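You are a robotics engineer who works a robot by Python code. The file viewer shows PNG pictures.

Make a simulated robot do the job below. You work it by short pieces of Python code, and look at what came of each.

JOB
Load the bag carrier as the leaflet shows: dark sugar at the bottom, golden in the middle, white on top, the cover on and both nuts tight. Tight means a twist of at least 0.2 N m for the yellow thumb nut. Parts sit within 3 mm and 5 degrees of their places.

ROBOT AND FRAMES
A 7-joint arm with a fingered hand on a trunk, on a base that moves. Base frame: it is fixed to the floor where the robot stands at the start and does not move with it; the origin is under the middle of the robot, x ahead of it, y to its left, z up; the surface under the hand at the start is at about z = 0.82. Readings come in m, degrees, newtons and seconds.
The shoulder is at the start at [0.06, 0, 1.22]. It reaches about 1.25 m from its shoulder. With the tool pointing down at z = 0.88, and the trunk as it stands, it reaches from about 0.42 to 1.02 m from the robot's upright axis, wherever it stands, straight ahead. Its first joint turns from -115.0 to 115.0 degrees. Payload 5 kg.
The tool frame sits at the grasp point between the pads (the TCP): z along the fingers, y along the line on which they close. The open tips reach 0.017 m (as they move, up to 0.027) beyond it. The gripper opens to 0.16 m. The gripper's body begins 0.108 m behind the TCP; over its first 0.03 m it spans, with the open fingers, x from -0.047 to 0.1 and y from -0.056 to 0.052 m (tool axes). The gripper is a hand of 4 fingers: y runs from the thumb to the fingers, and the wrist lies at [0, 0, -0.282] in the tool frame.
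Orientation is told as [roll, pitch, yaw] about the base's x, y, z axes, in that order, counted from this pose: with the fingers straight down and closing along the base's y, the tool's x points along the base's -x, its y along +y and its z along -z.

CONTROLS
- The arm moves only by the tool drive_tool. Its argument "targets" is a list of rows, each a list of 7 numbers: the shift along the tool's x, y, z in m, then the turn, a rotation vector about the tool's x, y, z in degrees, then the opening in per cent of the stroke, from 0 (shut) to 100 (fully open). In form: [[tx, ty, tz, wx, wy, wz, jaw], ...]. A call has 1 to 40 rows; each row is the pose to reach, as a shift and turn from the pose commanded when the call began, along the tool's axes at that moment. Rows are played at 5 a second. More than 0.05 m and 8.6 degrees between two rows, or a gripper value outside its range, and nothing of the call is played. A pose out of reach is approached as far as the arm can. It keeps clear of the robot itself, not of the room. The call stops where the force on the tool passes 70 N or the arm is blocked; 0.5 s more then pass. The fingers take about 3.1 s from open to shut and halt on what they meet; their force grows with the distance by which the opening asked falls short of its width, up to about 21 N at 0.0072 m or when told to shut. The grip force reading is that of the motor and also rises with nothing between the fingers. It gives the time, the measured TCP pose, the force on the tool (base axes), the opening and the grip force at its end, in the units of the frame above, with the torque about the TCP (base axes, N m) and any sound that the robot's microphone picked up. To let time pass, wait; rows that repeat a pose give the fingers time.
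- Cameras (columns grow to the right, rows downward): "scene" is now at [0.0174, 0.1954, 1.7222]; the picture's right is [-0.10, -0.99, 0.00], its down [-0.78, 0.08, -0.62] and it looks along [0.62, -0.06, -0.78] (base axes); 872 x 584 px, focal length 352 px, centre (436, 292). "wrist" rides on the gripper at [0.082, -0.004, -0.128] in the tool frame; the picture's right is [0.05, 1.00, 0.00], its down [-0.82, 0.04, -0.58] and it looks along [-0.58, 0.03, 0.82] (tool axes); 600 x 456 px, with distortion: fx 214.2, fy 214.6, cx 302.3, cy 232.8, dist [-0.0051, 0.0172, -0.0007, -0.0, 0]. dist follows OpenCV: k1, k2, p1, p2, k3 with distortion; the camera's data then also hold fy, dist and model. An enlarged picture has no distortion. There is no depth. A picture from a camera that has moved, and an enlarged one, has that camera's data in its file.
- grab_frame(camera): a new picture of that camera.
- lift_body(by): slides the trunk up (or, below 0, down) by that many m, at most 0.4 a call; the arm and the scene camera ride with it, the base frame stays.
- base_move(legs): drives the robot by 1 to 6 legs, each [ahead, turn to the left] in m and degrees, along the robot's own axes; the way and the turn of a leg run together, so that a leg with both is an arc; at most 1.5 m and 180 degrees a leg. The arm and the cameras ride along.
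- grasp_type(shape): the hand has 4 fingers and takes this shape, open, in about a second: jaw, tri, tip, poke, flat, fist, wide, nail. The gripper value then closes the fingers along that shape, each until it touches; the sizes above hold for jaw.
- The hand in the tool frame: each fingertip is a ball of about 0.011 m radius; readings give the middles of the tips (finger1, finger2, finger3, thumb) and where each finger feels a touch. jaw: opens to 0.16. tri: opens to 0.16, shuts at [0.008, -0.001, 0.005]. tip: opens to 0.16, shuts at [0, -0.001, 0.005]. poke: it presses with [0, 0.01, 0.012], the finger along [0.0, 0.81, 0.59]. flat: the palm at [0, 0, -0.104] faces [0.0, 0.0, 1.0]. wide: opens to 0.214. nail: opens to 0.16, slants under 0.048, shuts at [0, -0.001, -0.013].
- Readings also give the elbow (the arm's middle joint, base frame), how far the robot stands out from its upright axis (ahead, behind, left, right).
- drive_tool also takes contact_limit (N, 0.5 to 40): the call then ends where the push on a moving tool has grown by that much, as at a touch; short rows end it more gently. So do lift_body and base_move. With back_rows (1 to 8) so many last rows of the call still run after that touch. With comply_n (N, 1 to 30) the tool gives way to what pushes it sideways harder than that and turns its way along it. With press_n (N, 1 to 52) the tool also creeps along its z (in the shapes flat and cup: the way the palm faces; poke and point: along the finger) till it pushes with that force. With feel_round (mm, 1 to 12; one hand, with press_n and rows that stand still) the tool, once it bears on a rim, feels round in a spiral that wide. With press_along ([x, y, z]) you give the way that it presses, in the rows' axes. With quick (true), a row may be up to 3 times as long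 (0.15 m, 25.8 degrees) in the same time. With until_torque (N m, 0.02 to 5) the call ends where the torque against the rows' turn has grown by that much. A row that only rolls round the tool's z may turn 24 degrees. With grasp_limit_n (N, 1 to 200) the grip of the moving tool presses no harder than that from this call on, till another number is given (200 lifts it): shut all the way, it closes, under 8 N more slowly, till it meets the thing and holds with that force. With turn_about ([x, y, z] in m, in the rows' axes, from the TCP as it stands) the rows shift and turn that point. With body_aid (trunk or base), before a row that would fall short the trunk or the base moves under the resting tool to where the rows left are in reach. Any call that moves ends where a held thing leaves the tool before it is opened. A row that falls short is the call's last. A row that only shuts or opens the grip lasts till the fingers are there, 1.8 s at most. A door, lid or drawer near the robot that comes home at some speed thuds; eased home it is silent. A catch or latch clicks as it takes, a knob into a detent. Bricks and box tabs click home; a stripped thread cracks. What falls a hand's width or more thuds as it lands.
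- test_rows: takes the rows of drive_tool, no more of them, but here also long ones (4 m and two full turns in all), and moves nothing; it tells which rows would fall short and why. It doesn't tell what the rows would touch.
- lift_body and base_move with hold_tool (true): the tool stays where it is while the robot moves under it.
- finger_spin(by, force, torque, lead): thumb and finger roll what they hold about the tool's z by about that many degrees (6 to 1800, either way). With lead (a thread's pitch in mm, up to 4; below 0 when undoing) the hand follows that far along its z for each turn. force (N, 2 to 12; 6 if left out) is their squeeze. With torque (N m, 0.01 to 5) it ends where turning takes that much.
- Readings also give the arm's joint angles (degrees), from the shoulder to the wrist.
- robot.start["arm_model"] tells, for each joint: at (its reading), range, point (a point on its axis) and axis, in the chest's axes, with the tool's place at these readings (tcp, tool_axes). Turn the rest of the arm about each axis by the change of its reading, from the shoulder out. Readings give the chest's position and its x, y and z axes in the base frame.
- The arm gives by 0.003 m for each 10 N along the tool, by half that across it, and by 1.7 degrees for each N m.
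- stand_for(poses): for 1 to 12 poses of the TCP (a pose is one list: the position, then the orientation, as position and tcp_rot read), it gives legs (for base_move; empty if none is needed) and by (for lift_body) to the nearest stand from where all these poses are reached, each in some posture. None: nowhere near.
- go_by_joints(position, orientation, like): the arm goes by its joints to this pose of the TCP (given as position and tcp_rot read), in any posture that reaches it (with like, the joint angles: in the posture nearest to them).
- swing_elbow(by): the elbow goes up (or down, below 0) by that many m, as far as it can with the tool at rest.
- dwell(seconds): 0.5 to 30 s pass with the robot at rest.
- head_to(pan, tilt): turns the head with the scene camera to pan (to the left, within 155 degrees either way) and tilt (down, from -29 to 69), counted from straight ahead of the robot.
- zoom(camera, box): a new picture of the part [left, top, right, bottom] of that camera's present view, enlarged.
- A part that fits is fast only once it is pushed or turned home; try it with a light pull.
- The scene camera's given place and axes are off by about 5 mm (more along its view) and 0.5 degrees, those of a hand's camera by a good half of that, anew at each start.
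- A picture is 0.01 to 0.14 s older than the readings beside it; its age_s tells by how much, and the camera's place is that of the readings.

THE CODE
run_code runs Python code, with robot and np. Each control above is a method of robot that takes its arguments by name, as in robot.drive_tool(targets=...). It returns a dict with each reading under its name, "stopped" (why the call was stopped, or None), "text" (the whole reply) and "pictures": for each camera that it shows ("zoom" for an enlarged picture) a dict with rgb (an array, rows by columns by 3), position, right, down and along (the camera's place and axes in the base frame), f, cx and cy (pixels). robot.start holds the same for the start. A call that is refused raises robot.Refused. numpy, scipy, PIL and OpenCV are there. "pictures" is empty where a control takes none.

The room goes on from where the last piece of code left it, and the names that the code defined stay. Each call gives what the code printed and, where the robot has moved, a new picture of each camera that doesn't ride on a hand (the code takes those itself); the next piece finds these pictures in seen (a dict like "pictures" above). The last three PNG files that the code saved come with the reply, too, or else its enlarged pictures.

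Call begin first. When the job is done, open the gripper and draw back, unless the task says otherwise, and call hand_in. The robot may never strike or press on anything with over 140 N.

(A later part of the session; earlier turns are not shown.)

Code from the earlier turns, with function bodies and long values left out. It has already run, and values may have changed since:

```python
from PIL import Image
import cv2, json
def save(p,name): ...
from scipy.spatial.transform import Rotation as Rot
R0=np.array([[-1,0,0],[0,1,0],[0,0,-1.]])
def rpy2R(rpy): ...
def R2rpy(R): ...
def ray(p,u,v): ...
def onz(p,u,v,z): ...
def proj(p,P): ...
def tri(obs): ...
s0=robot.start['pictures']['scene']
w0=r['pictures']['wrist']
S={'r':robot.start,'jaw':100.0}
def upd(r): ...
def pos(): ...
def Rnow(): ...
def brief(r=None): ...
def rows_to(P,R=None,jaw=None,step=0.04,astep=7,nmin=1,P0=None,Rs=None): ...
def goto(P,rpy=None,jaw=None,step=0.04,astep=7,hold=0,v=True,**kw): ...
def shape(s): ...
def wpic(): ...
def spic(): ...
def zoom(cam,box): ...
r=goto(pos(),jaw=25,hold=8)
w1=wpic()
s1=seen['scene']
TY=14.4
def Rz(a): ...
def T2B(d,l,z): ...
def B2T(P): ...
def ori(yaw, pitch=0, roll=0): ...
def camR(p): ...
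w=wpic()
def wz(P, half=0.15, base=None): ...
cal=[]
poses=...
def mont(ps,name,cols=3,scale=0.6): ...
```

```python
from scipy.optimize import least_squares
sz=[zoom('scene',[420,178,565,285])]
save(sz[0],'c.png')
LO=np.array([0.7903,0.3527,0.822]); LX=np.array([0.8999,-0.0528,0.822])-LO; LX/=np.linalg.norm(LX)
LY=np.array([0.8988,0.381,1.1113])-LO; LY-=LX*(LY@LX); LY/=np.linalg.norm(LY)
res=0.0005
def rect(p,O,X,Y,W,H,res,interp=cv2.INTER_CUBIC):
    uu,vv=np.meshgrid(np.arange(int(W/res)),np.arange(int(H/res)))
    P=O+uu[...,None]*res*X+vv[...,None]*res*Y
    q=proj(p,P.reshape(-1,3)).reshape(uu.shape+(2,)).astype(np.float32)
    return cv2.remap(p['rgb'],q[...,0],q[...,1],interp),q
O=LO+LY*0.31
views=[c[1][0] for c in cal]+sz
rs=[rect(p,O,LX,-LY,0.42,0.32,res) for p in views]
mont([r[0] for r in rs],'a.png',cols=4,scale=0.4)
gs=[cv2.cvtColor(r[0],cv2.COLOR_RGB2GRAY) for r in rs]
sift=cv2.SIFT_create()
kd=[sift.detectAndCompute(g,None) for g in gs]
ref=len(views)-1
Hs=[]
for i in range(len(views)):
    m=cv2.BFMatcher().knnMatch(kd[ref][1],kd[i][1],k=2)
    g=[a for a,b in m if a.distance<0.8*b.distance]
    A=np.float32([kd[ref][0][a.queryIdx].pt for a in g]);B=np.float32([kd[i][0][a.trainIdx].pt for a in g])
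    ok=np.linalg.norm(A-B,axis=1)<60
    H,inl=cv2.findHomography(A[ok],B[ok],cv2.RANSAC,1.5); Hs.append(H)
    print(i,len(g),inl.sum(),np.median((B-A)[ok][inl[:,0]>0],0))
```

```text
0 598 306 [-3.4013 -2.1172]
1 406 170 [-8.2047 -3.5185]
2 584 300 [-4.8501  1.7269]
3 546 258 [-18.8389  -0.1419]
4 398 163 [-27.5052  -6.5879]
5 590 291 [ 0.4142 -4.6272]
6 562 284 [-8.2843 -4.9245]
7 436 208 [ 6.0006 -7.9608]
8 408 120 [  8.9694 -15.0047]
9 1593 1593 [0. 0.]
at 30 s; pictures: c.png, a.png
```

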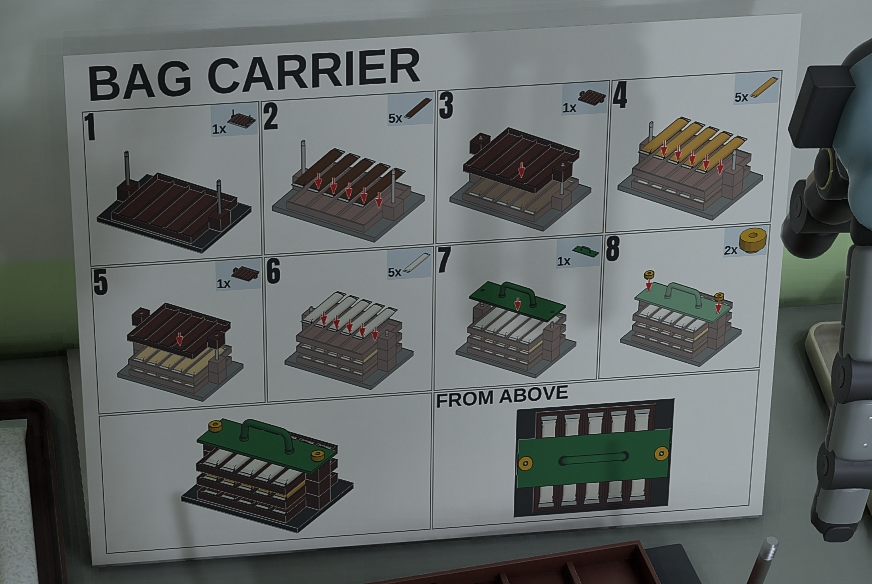

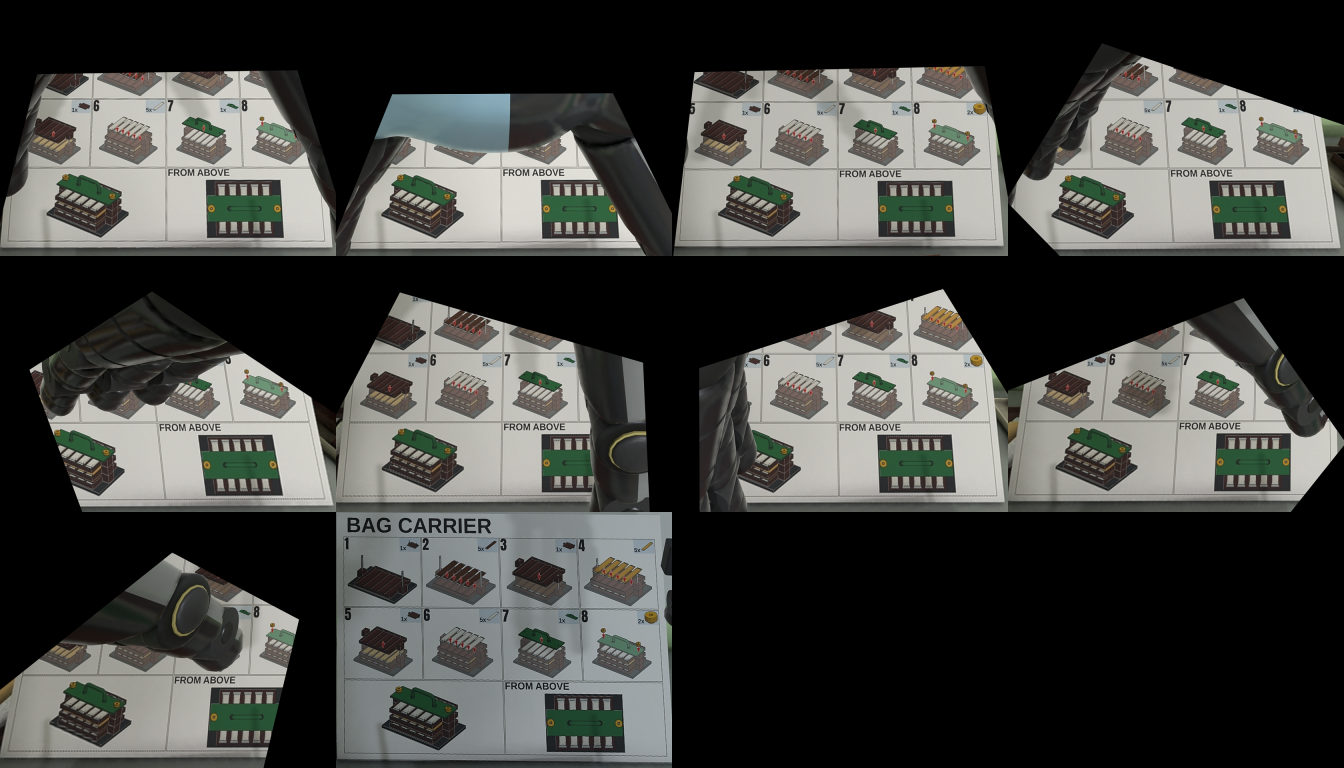

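```python
def samp(q,pts):
    from scipy.ndimage import map_coordinates
    return np.stack([map_coordinates(q[...,k],[pts[:,1],pts[:,0]],order=1) for k in range(2)],1)
obs=[]
for i in range(len(views)-1):
    m=cv2.BFMatcher().knnMatch(kd[ref][1],kd[i][1],k=2)
    g=[a for a,b in m if a.distance<0.8*b.distance]
    A=np.float32([kd[ref][0][a.queryIdx].pt for a in g]);B=np.float32([kd[i][0][a.trainIdx].pt for a in g])
    Bp=cv2.perspectiveTransform(A[None],Hs[i])[0]; ok=np.linalg.norm(Bp-B,axis=1)<1.3
    obs.append((samp(rs[ref][1],A[ok]),samp(rs[i][1],B[ok])))
def corr(p,c):
    Rc=camR(p); q=dict(p)
    q['position']=np.array(p['position'])+Rc@c[:3]
    R2=Rc@Rot.from_rotvec(c[3:6]).as_matrix()
    q['right'],q['down'],q['along']=R2[:,0],R2[:,1],R2[:,2]
    return q
def rays(p,uv):
    d=np.outer((uv[:,0]-p['cx'])/p['f'],p['right'])+np.outer((uv[:,1]-p['cy'])/p['f'],p['down'])+np.array(p['along'])
    return d
LN=np.cross(LX,LY)
def resid(x,pv=True):
    cw,cs,pl=x[:6],x[6:12],x[12:15]
    n=LN+pl[0]*LX+pl[1]*LY; o=LO+LN*pl[2]
    s=corr(views[ref],cs); out=[]
    for i,(a,b) in enumerate(obs):
        d=rays(s,a); t=((o-s['position'])@n)/(d@n); P=s['position']+d*t[:,None]
        w=corr(corr(views[i],cw),x[15+6*i:21+6*i])
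        out.append(((proj(w,P)-b)/0.5*np.sqrt(40/len(a))).ravel())
    out.append(cw/np.array([.003]*3+[.005]*3)); out.append(cs/np.array([.006]*3+[.009]*3))
    out.append((x[15:].reshape(-1,6)/np.array([.0002]*3+[.0006]*3)).ravel())
    return np.concatenate(out)
sol=least_squares(resid,np.zeros(15+6*len(obs)),x_scale=0.001)
x=sol.x; cov=np.linalg.inv(sol.jac.T@sol.jac); sd=np.sqrt(np.diag(cov))
print('wrist',x[:3]*1000,np.degrees(x[3:6]),sd[:3]*1000,np.degrees(sd[3:6]))
print('scene',x[6:9]*1000,np.degrees(x[9:12]),sd[6:9]*1000,np.degrees(sd[9:12]))
print('plane',x[12:15]); v=x[15:].reshape(-1,6); print(np.hstack([v[:,:3]*1000,np.degrees(v[:,3:])])); print(2*sol.cost,len(sol.fun))
```

```text
wrist [ 1.8545  2.183  -4.9122] [0.0886 0.0183 0.1856] [0.4015 0.4082 0.6201] [0.0382 0.0581 0.0734]
scene [ 0.8601 -6.846   3.7187] [-0.2518 -0.2815 -0.4746] [1.8925 1.6919 2.0137] [0.0827 0.0924 0.0698]
plane [0.0001 0.1546 0.0014]
[[ 0.2596  0.2736  0.0202 -0.0542  0.0462 -0.0614]
 [-0.092  -0.0276 -0.0185  0.004  -0.0043  0.0169]
 [-0.0376  0.0647 -0.083  -0.0159 -0.007  -0.0102]
 [ 0.0136  0.2013 -0.0136 -0.0297  0.0098  0.0316]
 [ 0.0364 -0.0197  0.103   0.0171 -0.0077  0.0124]
 [-0.1192 -0.2528  0.4377  0.054  -0.0128  0.0293]
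 [-0.0044  0.0998 -0.4677 -0.0283 -0.0062 -0.0238]
 [-0.0532 -0.4876  0.0234  0.102  -0.0114  0.022 ]
 [ 0.0049  0.1581 -0.0233 -0.0477 -0.0063 -0.014 ]]
254.70058456840235 4180
at 30 s; pictures: none, as the robot has not moved
```

```python
CW=x[:6].copy(); CS=x[6:12].copy()
_zoom=zoom
def zoom(cam,box):
    p=robot.zoom(camera=cam,box=[int(round(b)) for b in box])['pictures']['zoom']
    q=corr(p,CW if cam=='wrist' else CS); q['tcp']=pos(); q['R']=Rnow(); return q
def wpic():
    q=corr(robot.grab_frame(camera='wrist')['pictures']['wrist'],CW); q['tcp']=pos(); q['R']=Rnow(); return q
def spic(): return corr(robot.grab_frame(camera='scene')['pictures']['scene'],CS)
def sz_(P,half=0.15):
    b=spic(); u,v=proj(b,P)[0]; dist=(np.array(P)-b['position'])@b['along']
    hw=352*half/dist; hh=hw*584/872
    return zoom('scene',[u-hw,v-hh,u+hw,v+hh])
cv=[corr(corr(c[1][1],CW),x[15+6*i:21+6*i]) for i,c in enumerate(cal)]
def top(p,C,yaw,z,W,H,res=0.0004,grid=0.01,gain=1.0,marks=None):
    # top-down view: image up = yaw direction (depth), image right = -lateral. C centre (base xy)
    D=Rz(yaw)[:,0]; L=Rz(yaw)[:,1]
    C=np.array([C[0],C[1],z]); O=C+L*W/2+D*H/2
    im,_=rect(p,O,-L,-D,W,H,res)
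    im=np.clip(im.astype(float)*gain,0,255).astype(np.uint8)
    if grid:
        im=np.ascontiguousarray(im)
        for k in range(-int(W/2/grid),int(W/2/grid)+1):
            u=int(round((W/2-k*grid)/res)); cv2.line(im,(u,0),(u,12 if k%5==0 else 5),(0,255,255),1)
            if k%5==0: cv2.putText(im,str(int(round(k*grid*1000))),(u+2,22),0,0.35,(0,255,255),1)
        for k in range(-int(H/2/grid),int(H/2/grid)+1):
            v=int(round((H/2-k*grid)/res)); cv2.line(im,(0,v),(12 if k%5==0 else 5,v),(0,255,255),1)
            if k%5==0: cv2.putText(im,str(int(round(k*grid*1000))),(14,v+4),0,0.35,(0,255,255),1)
    for m in (marks or []):
        cv2.drawMarker(im,(int(round((W/2-m[1])/res)),int(round((H/2-m[0])/res))),(0,255,0),cv2.MARKER_CROSS,9,1)
    return im
for i,n in zip((2,6,7),'abc'):
    Image.fromarray(cv2.resize(cv[i]['rgb'],None,fx=2,fy=2,interpolation=cv2.INTER_CUBIC)).save(n+'.png')
```

```text
at 30 s; pictures: a.png, b.png, c.png
```

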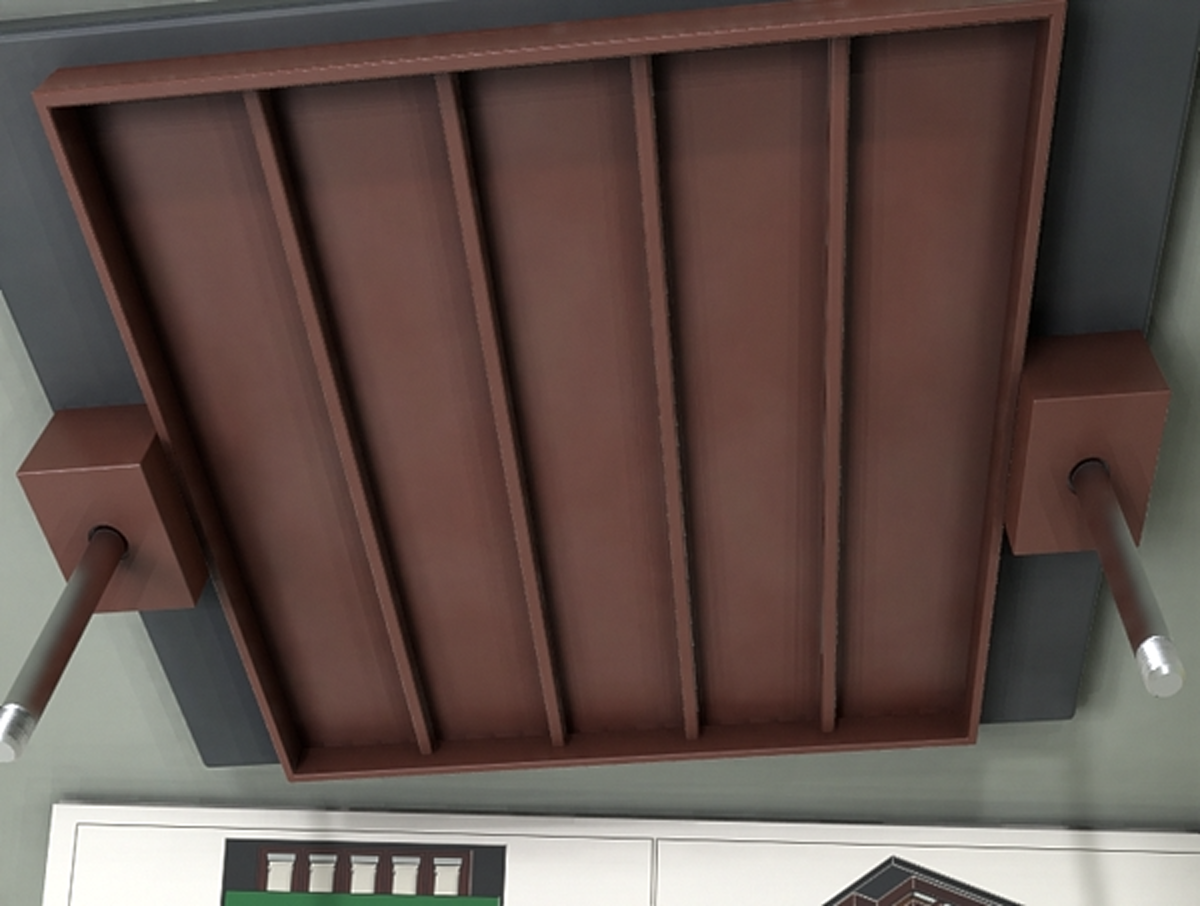

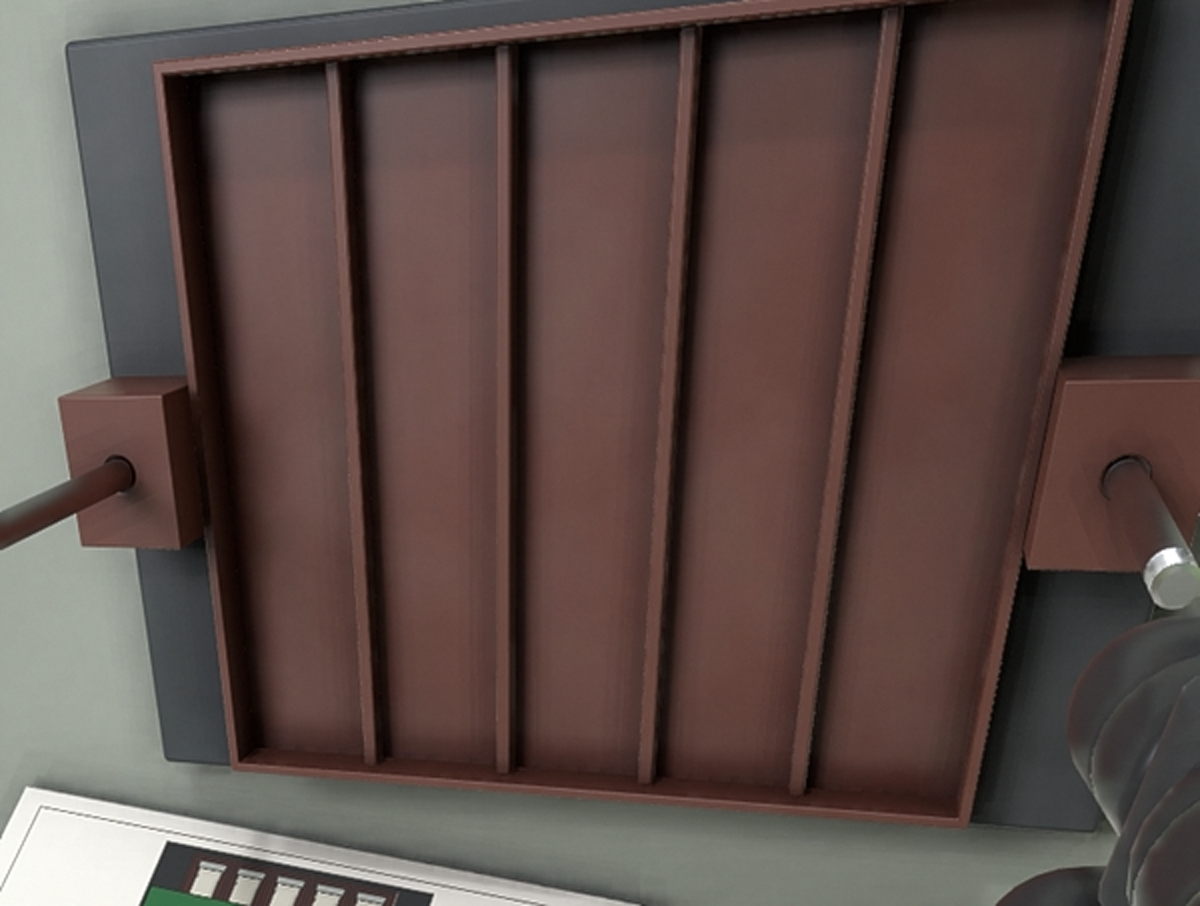

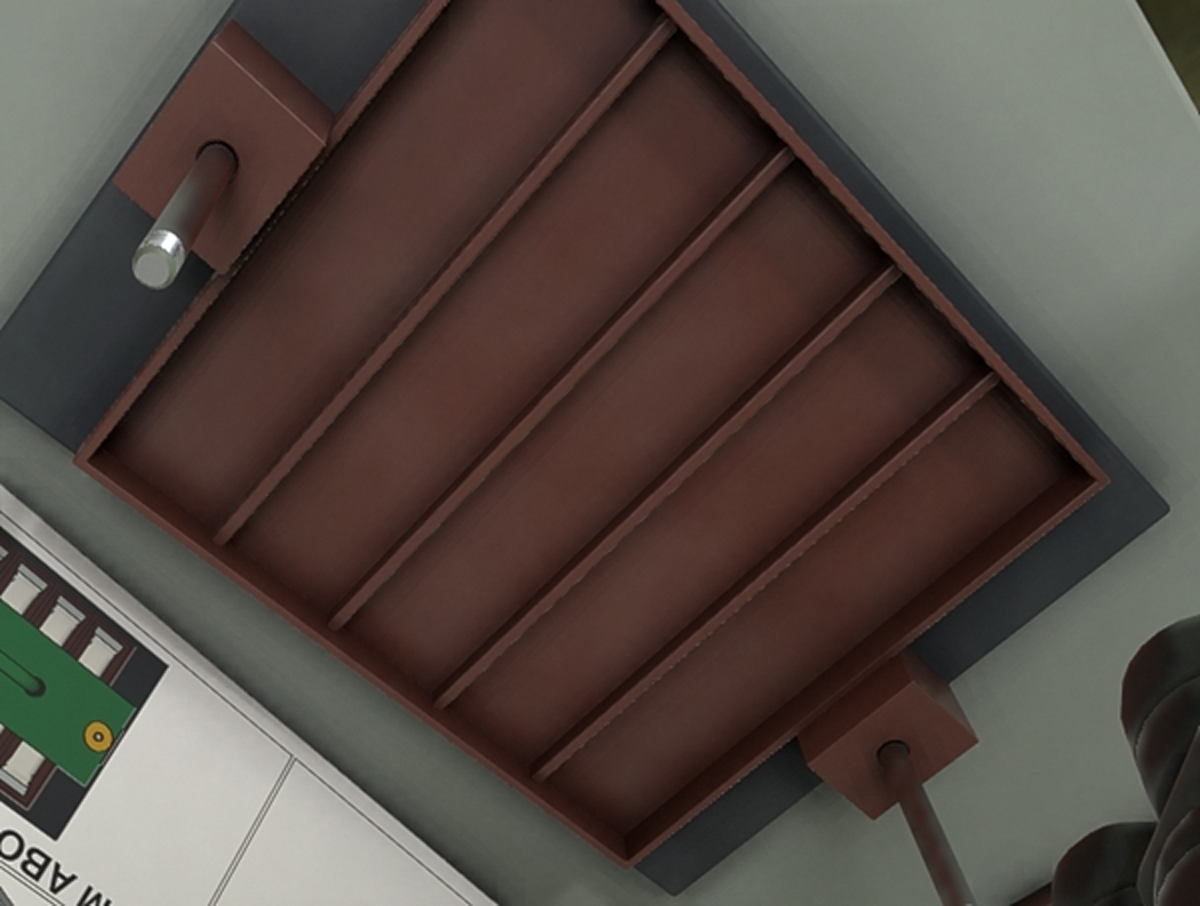

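```python
def T(*a,s=2):
    return tri([(p,(u+0.5)/s-0.5,(v+0.5)/s-0.5) for p,u,v in a])
a,b,c=cv[2],cv[6],cv[7]
pts=dict(wFR=T((a,34,94),(b,154,61)),wBR=T((a,289,780),(b,234,769),(c,75,460)),wBL=T((a,977,742),(b,969,825),(c,628,868)),wFL=T((a,1064,2),(c,1109,482)),
 bRFo=T((a,18,473),(b,59,396),(c,214,40)),bRFi=T((a,139,463),(b,162,393),(c,323,145)),bRBi=T((a,193,606),(b,181,547),(c,222,275)),bRBo=T((b,82,546),(c,114,182)),
 bLFi=T((a,1033,399),(b,1066,380),(c,912,680)),bLFo=T((a,1169,391),(c,977,741)),bLBi=T((a,1014,553),(b,1028,569),(c,806,762)),
 rodL=T((a,1163,680),(b,1173,586)),rodR=T((a,5,748),(c,153,267)),baseBR=T((a,206,766),(b,165,760)),baseBL=T((a,1074,717),(c,676,894)),
 d1=T((a,426,753),(b,371,763),(c,220,541)),d2=T((a,559,744),(b,503,771),(c,335,627)),d3=T((a,691,738),(b,646,781),(c,440,706)),d4=T((a,828,730),(b,797,794),(c,539,777)),
 floorBR=T((a,304,748),(b,254,750)), floorBL=T((a,962,712),(b,958,795)))
CC=np.mean([pts[k][0] for k in ('wFR','wBR','wBL','wFL')],0)
v=pts['wFL'][0]+pts['wBL'][0]-pts['wFR'][0]-pts['wBR'][0]; y1=np.degrees(np.arctan2(v[1],v[0]))-90
v=pts['wBL'][0]+pts['wBR'][0]-pts['wFR'][0]-pts['wFL'][0]; y2=np.degrees(np.arctan2(v[1],v[0]))
CY=(y1+y2)/2; print(CC,y1,y2)
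for k,(P,e) in pts.items(): print(k,P,(Rz(-CY)@(P-CC))[:2]*1000,e)
```

```text
[0.7172 0.1014 0.8522] 21.0096663168992 20.996620934628073
wFR [ 0.6696 -0.0311  0.8516] [ -91.9828 -106.6655] [0.0001, 0.0001]
wBR [0.8416 0.0343 0.8509] [  92.0071 -107.1962] [0.0002, 0.0004, 0.0005]
wBL [0.7645 0.2343 0.8519] [ 91.7707 107.1753] [0.0003, 0.0001, 0.0004]
wFL [0.5933 0.1681 0.8542] [-91.795  106.6864] [0.0, 0.0]
bRFo [ 0.7485 -0.0353  0.8674] [ -19.7751 -138.7838] [0.0003, 0.0001, 0.0005]
bRFi [ 0.7375 -0.0062  0.8676] [ -19.6593 -107.7248] [0.0002, 0.0003, 0.0003]
bRBi [0.7741 0.0077 0.8679] [  19.4813 -107.8198] [0.0004, 0.0004, 0.0001]
bRBo [ 0.7852 -0.0213  0.8676] [  19.482  -138.8949] [0.0004, 0.0004]
bLFi [0.6606 0.1948 0.8682] [-19.3798 107.4884] [0.0001, 0.0002, 0.0002]
bLFo [0.6496 0.2238 0.8687] [-19.2352 138.5036] [0.0, 0.0]
bLBi [0.6976 0.2092 0.8672] [ 20.274  107.6601] [0.0002, 0.0005, 0.0005]
rodL [0.674  0.216  0.9515] [  0.7111 122.5305] [0.0003, 0.0003]
rodR [ 0.7619 -0.0137  0.9509] [   0.3953 -123.4643] [0.0003, 0.0003]
baseBR [0.8606 0.0051 0.8323] [  99.2735 -141.2734] [0.0001, 0.0001]
baseBL [0.7585 0.2676 0.8338] [ 98.0708 140.3685] [0.0005, 0.0005]
d1 [0.8219 0.0744 0.8466] [ 88.0197 -62.696 ] [0.0003, 0.0008, 0.0009]
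d2 [0.8064 0.1133 0.847 ] [ 87.5148 -20.8042] [0.0001, 0.0006, 0.0005]
d3 [0.7916 0.1522 0.8473] [87.613  20.7316] [0.0005, 0.0005, 0.0005]
d4 [0.7769 0.1913 0.8468] [87.8722 62.5343] [0.0003, 0.0009, 0.0012]
floorBR [0.8404 0.0357 0.8365] [  91.4375 -105.5089] [0.0006, 0.0006]
floorBL [0.7619 0.2297 0.8425] [ 87.6747 103.7622] [0.0001, 0.0001]
at 30 s; pictures: none, as the robot has not moved
```

```python
sb=zoom('scene',[250,220,460,400]); save(sb,'c.png')
s1c=corr(s1,CS)
for uv in [(295,253),(271,383),(430,247),(650,228),(320,258),(422,252),(431,355),(312,365)]:
    print(uv,B2T(onz(s1c,*uv,0.825)))
goto(T2B(0.70,0.0,1.08),ori(14.4))
bv=[]
for d,l,z,yw,pt,rl in [(0.70,0.22,1.05,14.4,0,0),(0.72,0.40,1.05,14.4,0,0),(0.84,0.36,1.05,14.4,10,0)]:
    goto(T2B(d,l,z),ori(yw,pt,rl),hold=2)
    bv.append(wz(T2B(0.78,0.36,0.84),0.27))
save(bv[0],'a.png'); mont(bv[1:],'b.png',cols=2,scale=1)
```

```text
(295, 253) [1.028  0.6139 0.825 ]
(271, 383) [0.537  0.6012 0.825 ]
(430, 247) [1.0163 0.1341 0.825 ]
(650, 228) [ 1.0453 -0.704   0.825 ]
(320, 258) [0.9955 0.5227 0.825 ]
(422, 252) [0.9937 0.1644 0.825 ]
(431, 355) [0.5832 0.165  0.825 ]
(312, 365) [0.5812 0.498  0.825 ]
t 33.6 pos [0.6763, 0.1741, 1.0804] rot [0.1, 0.0, 14.8] F [-1.0, 0.2, 0.1] T [0.02, -0.02, -0.02] w 0.1597 ff 0.1 stop None
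    {"joints allow a turn about the tool's z of": [320.0, -140.0]}
t 35.5 pos [0.6251, 0.3895, 1.0503] rot [0.2, 0.0, 14.2] F [-0.1, 0.4, 0.4] T [-0.02, -0.01, 0.0] w 0.1597 ff 0.0 stop None
    {'mean force': [0.27, 0.65, -0.17], "joints allow a turn about the tool's z of": [290.0, -160.0]}
t 37.1 pos [0.599, 0.5648, 1.0471] rot [-0.2, -0.2, 14.2] F [0.3, -1.0, 0.2] T [-0.02, 0.02, 0.01] w 0.1597 ff 0.2 stop None
    {'mean force': [0.19, 0.98, -0.2], "joints allow a turn about the tool's z of": [270.0, -160.0]}
t 38.4 pos [0.7239, 0.5574, 1.0492] rot [0.3, 9.9, 14.4] F [0.2, 0.1, 0.4] T [0.02, -0.02, 0.01] w 0.1597 ff 0.0 stop None
    {'mean force': [1.09, -0.22, 0.24], "joints allow a turn about the tool's z of": [260.0, -140.0]}
at 38 s; pictures: scene, c.png, a.png, b.png
```

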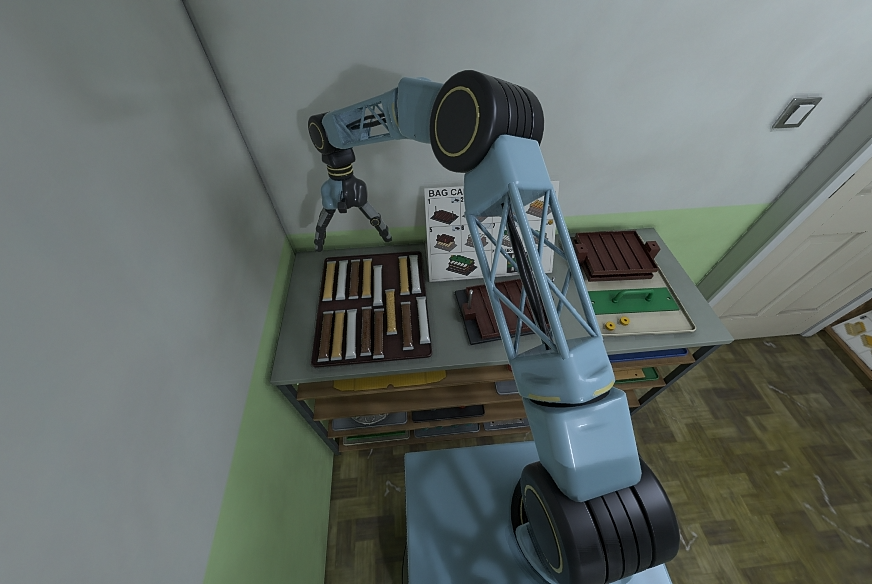

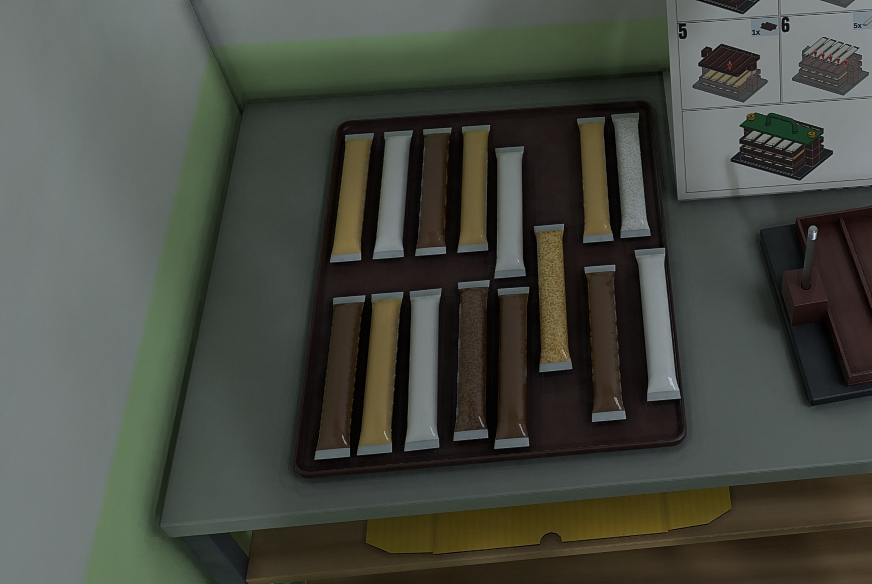

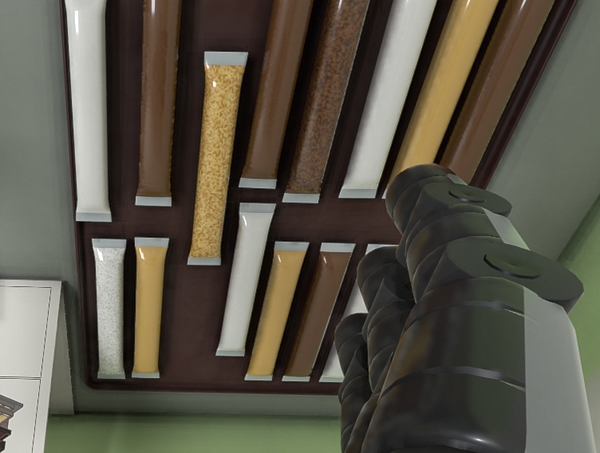

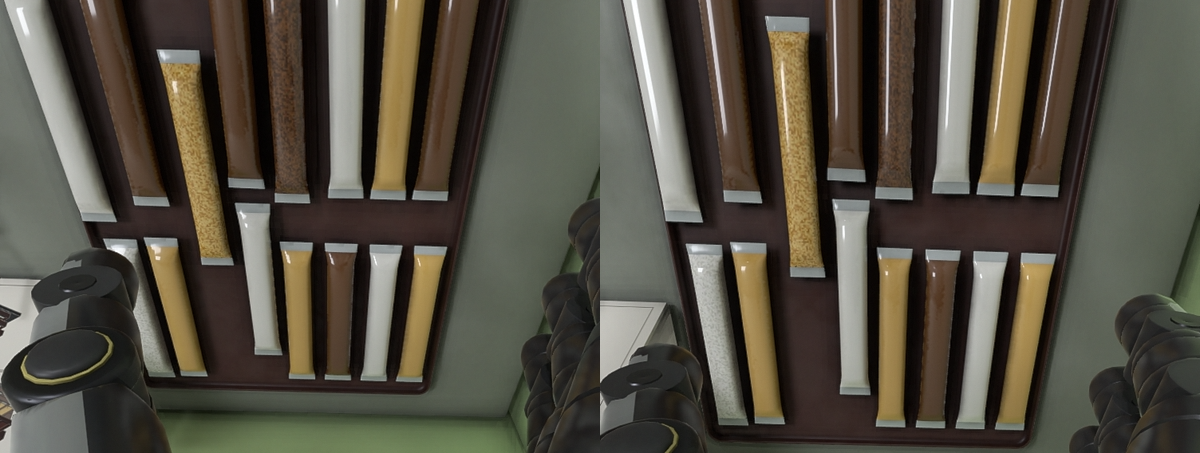

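```python
a,b,c=bv
for n,o in dict(n1=((a,205,52),(b,157,50),(c,166,16)),n2=((a,248,52),(b,199,50),(c,209,17)),f1=((a,187,264),(b,200,265),(c,189,277)),f2=((a,220,265),(b,233,265),(c,225,277))).items():
    P,e=T(*o,s=1); print(n,B2T(P),e)
Pg=T2B(0.75,0.285,0.84)
gz=wz(Pg,0.1)
goto(T2B(0.74,0.23,0.96),ori(14.4,0,-25),hold=2)
g1=wz(Pg,0.1)
goto(T2B(0.74,0.33,0.96),ori(14.4,0,15),hold=2)
g2=wz(Pg,0.1)
mont([gz,g1,g2],'a.png',cols=2,scale=1)
```

```text
n1 [0.6561 0.2628 0.8337] [0.0001, 0.0007, 0.0007]
n2 [0.6548 0.2922 0.8333] [0.0001, 0.0006, 0.0005]
f1 [0.8254 0.2663 0.8346] [0.0011, 0.001, 0.0009]
f2 [0.8246 0.2969 0.834 ] [0.0002, 0.0008, 0.0007]
t 40.0 pos [0.6606, 0.4044, 0.9651] rot [-25.4, 0.1, 14.5] F [0.0, 1.2, 1.4] T [-0.02, -0.03, -0.02] w 0.1597 ff 0.0 stop None
    {'mean force': [-0.07, -0.63, -0.41], "joints allow a turn about the tool's z of": [280.0, -160.0]}
t 42.0 pos [0.6323, 0.5047, 0.9583] rot [14.9, 0.2, 14.7] F [0.6, 0.3, 0.5] T [0.0, 0.03, 0.02] w 0.1597 ff 0.1 stop None
    {'mean force': [-0.43, 0.78, -0.05], "joints allow a turn about the tool's z of": [290.0, -160.0]}
at 42 s; pictures: scene, a.png
```

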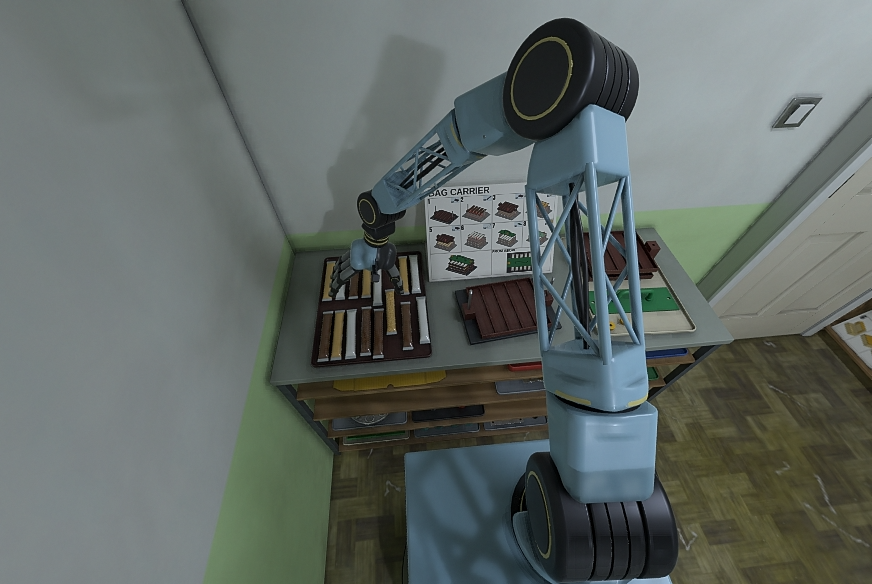

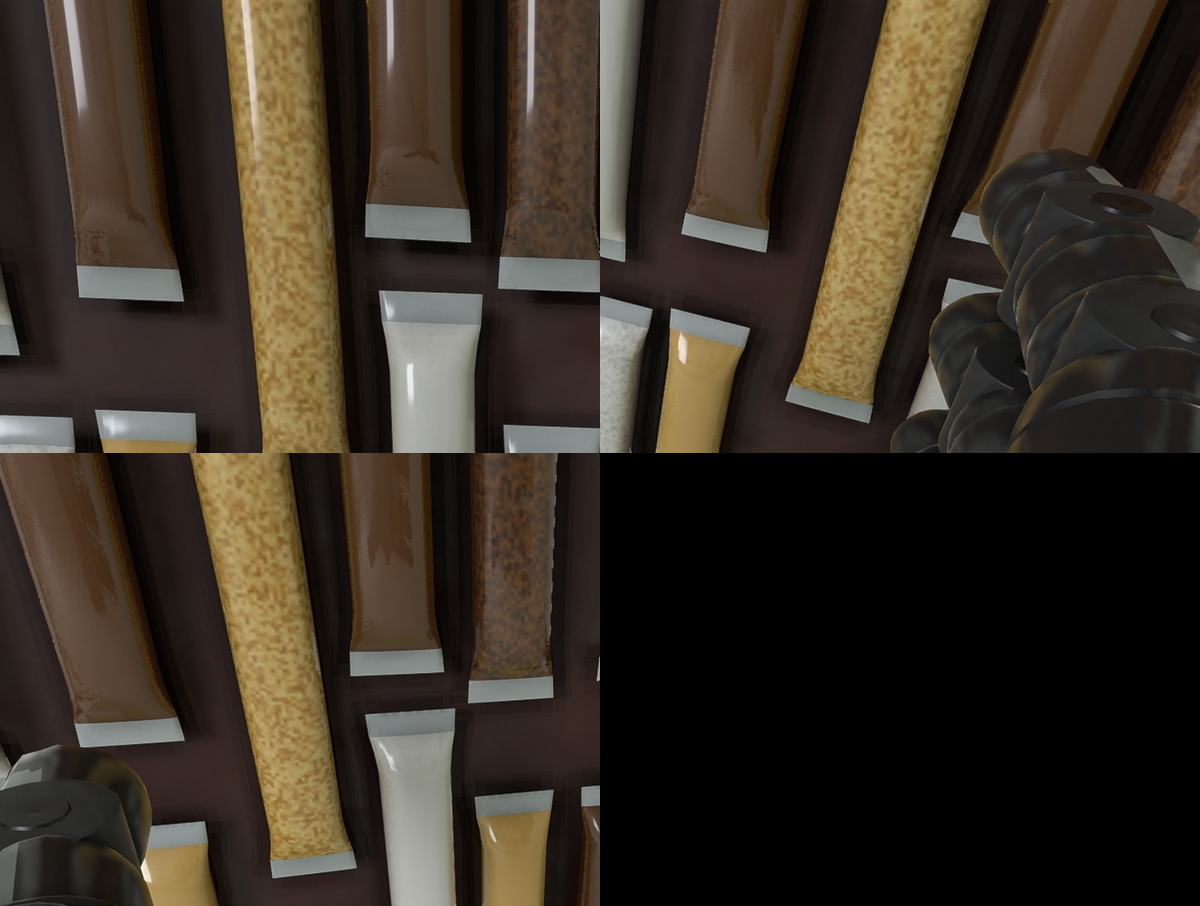

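```python
from scipy.ndimage import map_coordinates
def gray(p): return cv2.cvtColor(p['rgb'],cv2.COLOR_RGB2GRAY).astype(float)
def sampw(p,P,g=None):
    q=proj(p,P); g=gray(p) if g is None else g
    return map_coordinates(g,[q[:,1],q[:,0]],order=1)
G1,G2=gray(g1),gray(g2)
dd=np.arange(0.735,0.80,0.0003)
for off in np.arange(-0.014,0.0141,0.002):
    best=[]
    for z in np.arange(0.825,0.855,0.0002):
        P=np.stack([dd,0.2775+(dd-0.655)*0.024+off,np.full_like(dd,z)],1)@Rz(TY).T
        A=sampw(g1,P,G1);B=sampw(g2,P,G2); best.append((np.corrcoef(A,B)[0,1],z))
    print(round(off,3),np.round(max(best),4))
goto(T2B(0.70,0.34,1.08),ori(14.4,15,0),hold=2)
t1=wz(T2B(0.68,0.34,0.834),0.26)
goto(T2B(0.86,0.34,1.08),ori(14.4,15,0),hold=2)
t2=wz(T2B(0.90,0.34,0.834),0.26)
C=T2B(0.79,0.34,0)
Image.fromarray(top(t1,T2B(0.69,0.34,0),TY,0.834,0.40,0.26,gain=1.3)).save('a.png')
Image.fromarray(top(t2,T2B(0.89,0.34,0),TY,0.834,0.40,0.26,gain=1.3)).save('b.png')
```

```text
-0.014 [0.8708 0.8536]
-0.012 [0.6658 0.831 ]
-0.01 [0.8373 0.825 ]
-0.008 [0.9105 0.825 ]
-0.006 [0.8254 0.825 ]
-0.004 [0.8775 0.825 ]
-0.002 [0.8976 0.825 ]
0.0 [0.8583 0.825 ]
0.002 [0.8798 0.825 ]
0.004 [0.9127 0.825 ]
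0.006 [0.91  0.825]
0.008 [0.7846 0.825 ]
0.01 [0.1235 0.825 ]
0.012 [0.8159 0.8312]
0.014 [0.9079 0.8464]
t 43.3 pos [0.5954, 0.5035, 1.0798] rot [0.1, 14.7, 14.3] F [0.6, 0.8, 0.0] T [0.01, 0.0, 0.0] w 0.1597 ff 0.1 stop None
    {'mean force': [-0.71, -0.68, 1.12], "joints allow a turn about the tool's z of": [280.0, -160.0]}
t 44.6 pos [0.7465, 0.5448, 1.0794] rot [0.2, 15.2, 14.4] F [0.0, 0.4, -0.1] T [-0.03, -0.04, 0.0] w 0.1597 ff 0.0 stop None
    {'mean force': [1.33, 0.09, 0.33], "joints allow a turn about the tool's z of": [250.0, -130.0]}
at 45 s; pictures: scene, a.png, b.png
```

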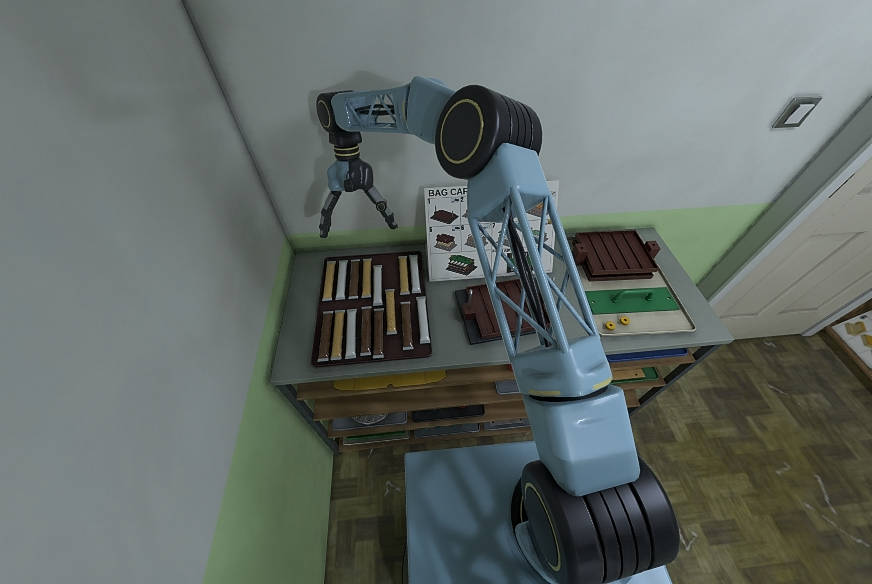

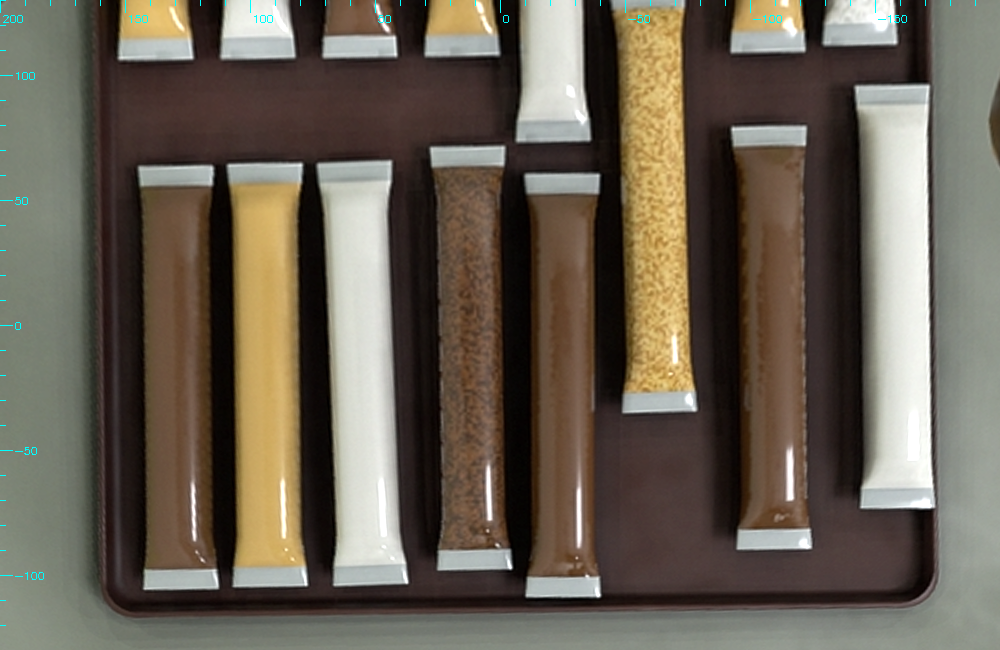

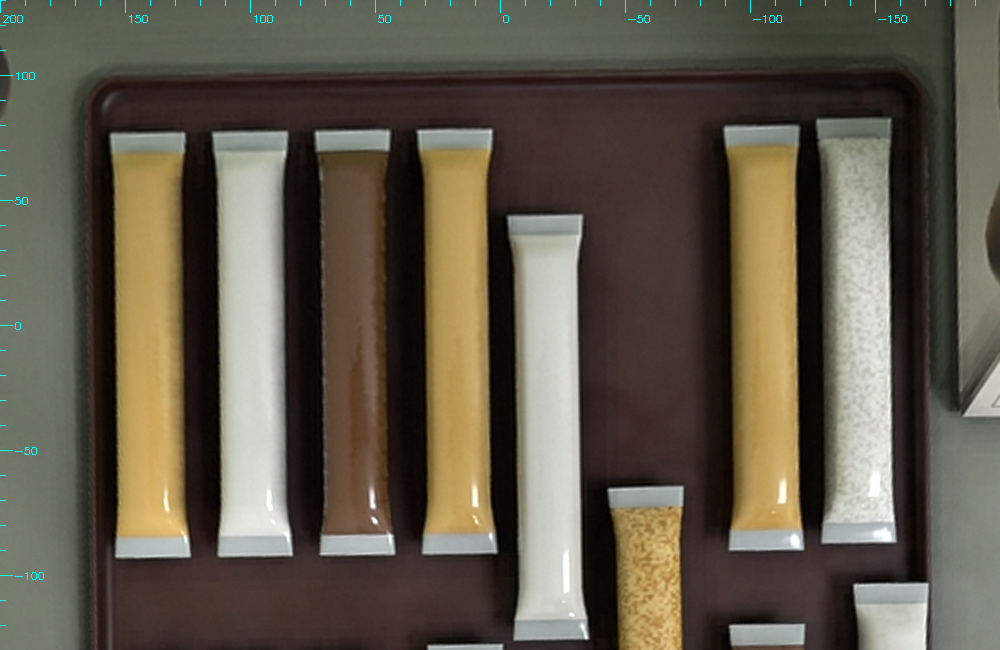

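```python
from scipy.ndimage import gaussian_filter1d as gf
dd=np.arange(0.762,0.80,0.0002)
for off in np.arange(-0.012,0.0121,0.002):
    best=[]
    for z in np.arange(0.825,0.855,0.0002):
        cs=[]
        for o2 in (-0.0005,0,0.0005):
            P=np.stack([dd,0.2775+(dd-0.655)*0.024+off+o2,np.full_like(dd,z)],1)@Rz(TY).T
            A=sampw(g1,P,G1);B=sampw(g2,P,G2); A-=gf(A,15);B-=gf(B,15); cs.append(np.corrcoef(A,B)[0,1])
        best.append((np.mean(cs),z))
    print(round(off,3),np.round(max(best),4))
# low side view
goto(T2B(0.66,0.30,1.0),ori(14.4,0,0))
goto(T2B(0.56,0.30,0.92),ori(14.4,-20,0),hold=2)
lv=wz(T2B(0.60,0.31,0.834),0.1); save(lv,'a.png')
```

```text
-0.012 [0.7586 0.825 ]
-0.01 [0.8403 0.825 ]
-0.008 [0.8695 0.825 ]
-0.006 [0.9161 0.825 ]
-0.004 [0.9205 0.825 ]
-0.002 [0.9184 0.825 ]
0.0 [0.8859 0.825 ]
0.002 [0.9343 0.825 ]
0.004 [0.8875 0.825 ]
0.006 [0.9281 0.825 ]
0.008 [0.8986 0.825 ]
0.01 [0.2593 0.825 ]
0.012 [0.2099 0.8544]
t 46.2 pos [0.566, 0.4537, 0.9998] rot [0.0, -0.2, 14.2] F [-0.1, 0.0, -0.5] T [0.04, -0.02, 0.0] w 0.1597 ff 0.2 stop None
    {"joints allow a turn about the tool's z of": [290.0, -160.0]}
t 48.0 pos [0.469, 0.4273, 0.921] rot [-0.1, -19.7, 14.6] F [-0.3, 0.1, -0.8] T [0.0, 0.0, -0.01] w 0.1597 ff 0.1 stop None
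    {'mean force': [-0.04, 0.01, 0.03], "joints allow a turn about the tool's z of": [130.0, -290.0]}
at 48 s; pictures: scene, a.png
```

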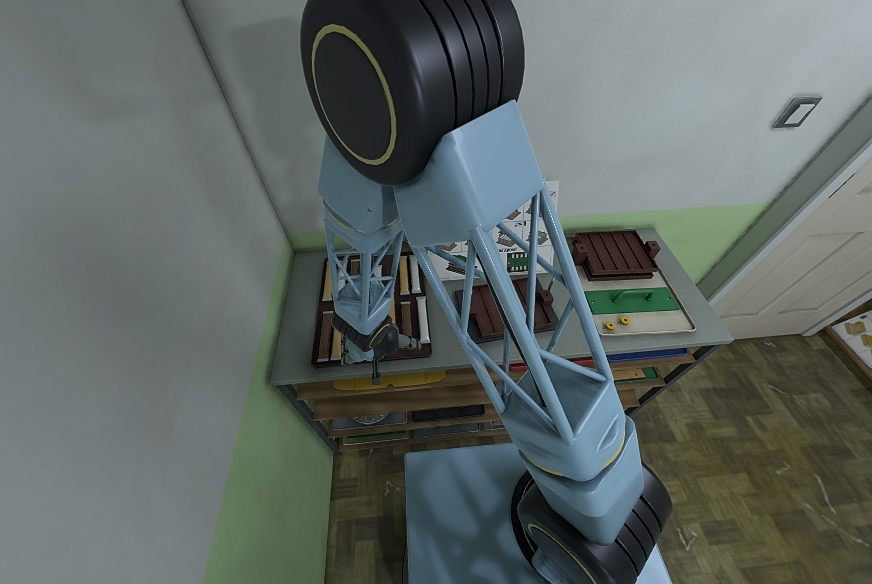

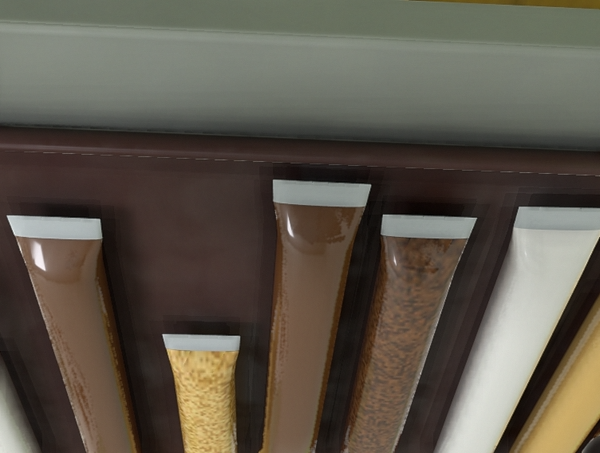

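```python
ims=[]
for z in (0.825,0.834,0.842):
    for p in (g1,g2,gz):
        ims.append(top(p,T2B(0.78,0.28,0),TY,z,0.04,0.11,res=0.0002,grid=0))
mont(ims,'a.png',cols=9,scale=0.7)
cc=[]
for z in np.arange(0.815,0.855,0.001):
    P=np.stack([dd,0.2775+(dd-0.655)*0.024,np.full_like(dd,z)],1)@Rz(TY).T
    A=sampw(g1,P,G1);B=sampw(g2,P,G2); A-=gf(A,15);B-=gf(B,15); cc.append(np.corrcoef(A,B)[0,1])
print(np.round(cc,2)); print(g1['position'],g2['position'],S['r']['joint angles'])
```

```text
[0.93 0.94 0.94 0.95 0.94 0.94 0.94 0.93 0.91 0.88 0.84 0.81 0.77 0.73
 0.68 0.65 0.61 0.6  0.59 0.59 0.6  0.62 0.63 0.65 0.67 0.68 0.67 0.66
 0.62 0.57 0.53 0.47 0.39 0.29 0.21 0.13 0.06 0.02 0.02 0.05 0.04]
[0.5669 0.4372 1.0849] [0.5631 0.4486 1.0868] [-39.1, 31.0, 3.7, 136.0, -96.6, 15.1, 46.9]
at 48 s; pictures: a.png
```

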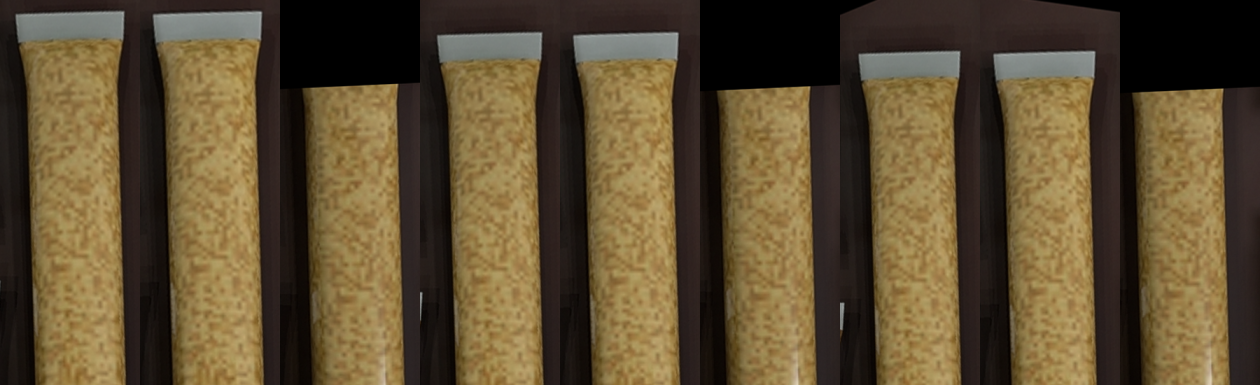

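```python
print([B2T(p['position']) for p in (g1,g2,gz,bv[0],bv[1],t1,lv)])
def prof(pa,pb,dd,lc):
    GA,GB=gray(pa),gray(pb)
    for off in np.arange(-0.012,0.0121,0.002):
        best=[]
        for z in np.arange(0.825,0.855,0.0002):
            cs=[]
            for o2 in (-0.0007,0,0.0007):
                P=np.stack([dd,lc(dd)+off+o2,np.full_like(dd,z)],1)@Rz(TY).T
                A=sampw(pa,P,GA);B=sampw(pb,P,GB); A-=gf(A,15);B-=gf(B,15); cs.append(np.corrcoef(A,B)[0,1])
            best.append((np.mean(cs),z))
        print(round(off,3),np.round(max(best),4))
prof(g2,gz,np.arange(0.735,0.79,0.0002),lambda d:0.2775+(d-0.655)*0.024)
goto(T2B(0.66,0.30,1.0),ori(14.4,0,0)); print(S['r']['joint angles'])
```

```text
[array([0.6578, 0.2825, 1.0849]), array([0.657 , 0.2945, 1.0868]), array([0.7818, 0.3576, 1.1958]), array([0.6182, 0.2196, 1.1821]), array([0.6364, 0.3966, 1.1814]), array([0.6564, 0.3372, 1.2281]), array([0.438 , 0.2954, 1.0194])]
-0.012 [0.1729 0.8358]
-0.01 [0.1765 0.853 ]
-0.008 [0.1839 0.825 ]
-0.006 [0.3819 0.8416]
-0.004 [0.2303 0.8424]
-0.002 [0.4121 0.8438]
0.0 [0.3011 0.8436]
0.002 [0.2872 0.844 ]
0.004 [0.4444 0.8436]
0.006 [0.4174 0.8428]
0.008 [0.3062 0.8414]
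0.01 [0.1575 0.8516]
0.012 [0.1299 0.8526]
t 49.7 pos [0.5622, 0.4546, 1.0009] rot [0.1, -0.2, 14.6] F [-0.7, -1.0, -0.8] T [-0.01, -0.02, 0.0] w 0.1597 ff 0.1 stop None
    {"joints allow a turn about the tool's z of": [290.0, -170.0]}
[-6.5, 33.8, 29.5, 113.3, -25.6, 39.2, -38.0]
at 50 s; pictures: scene
```

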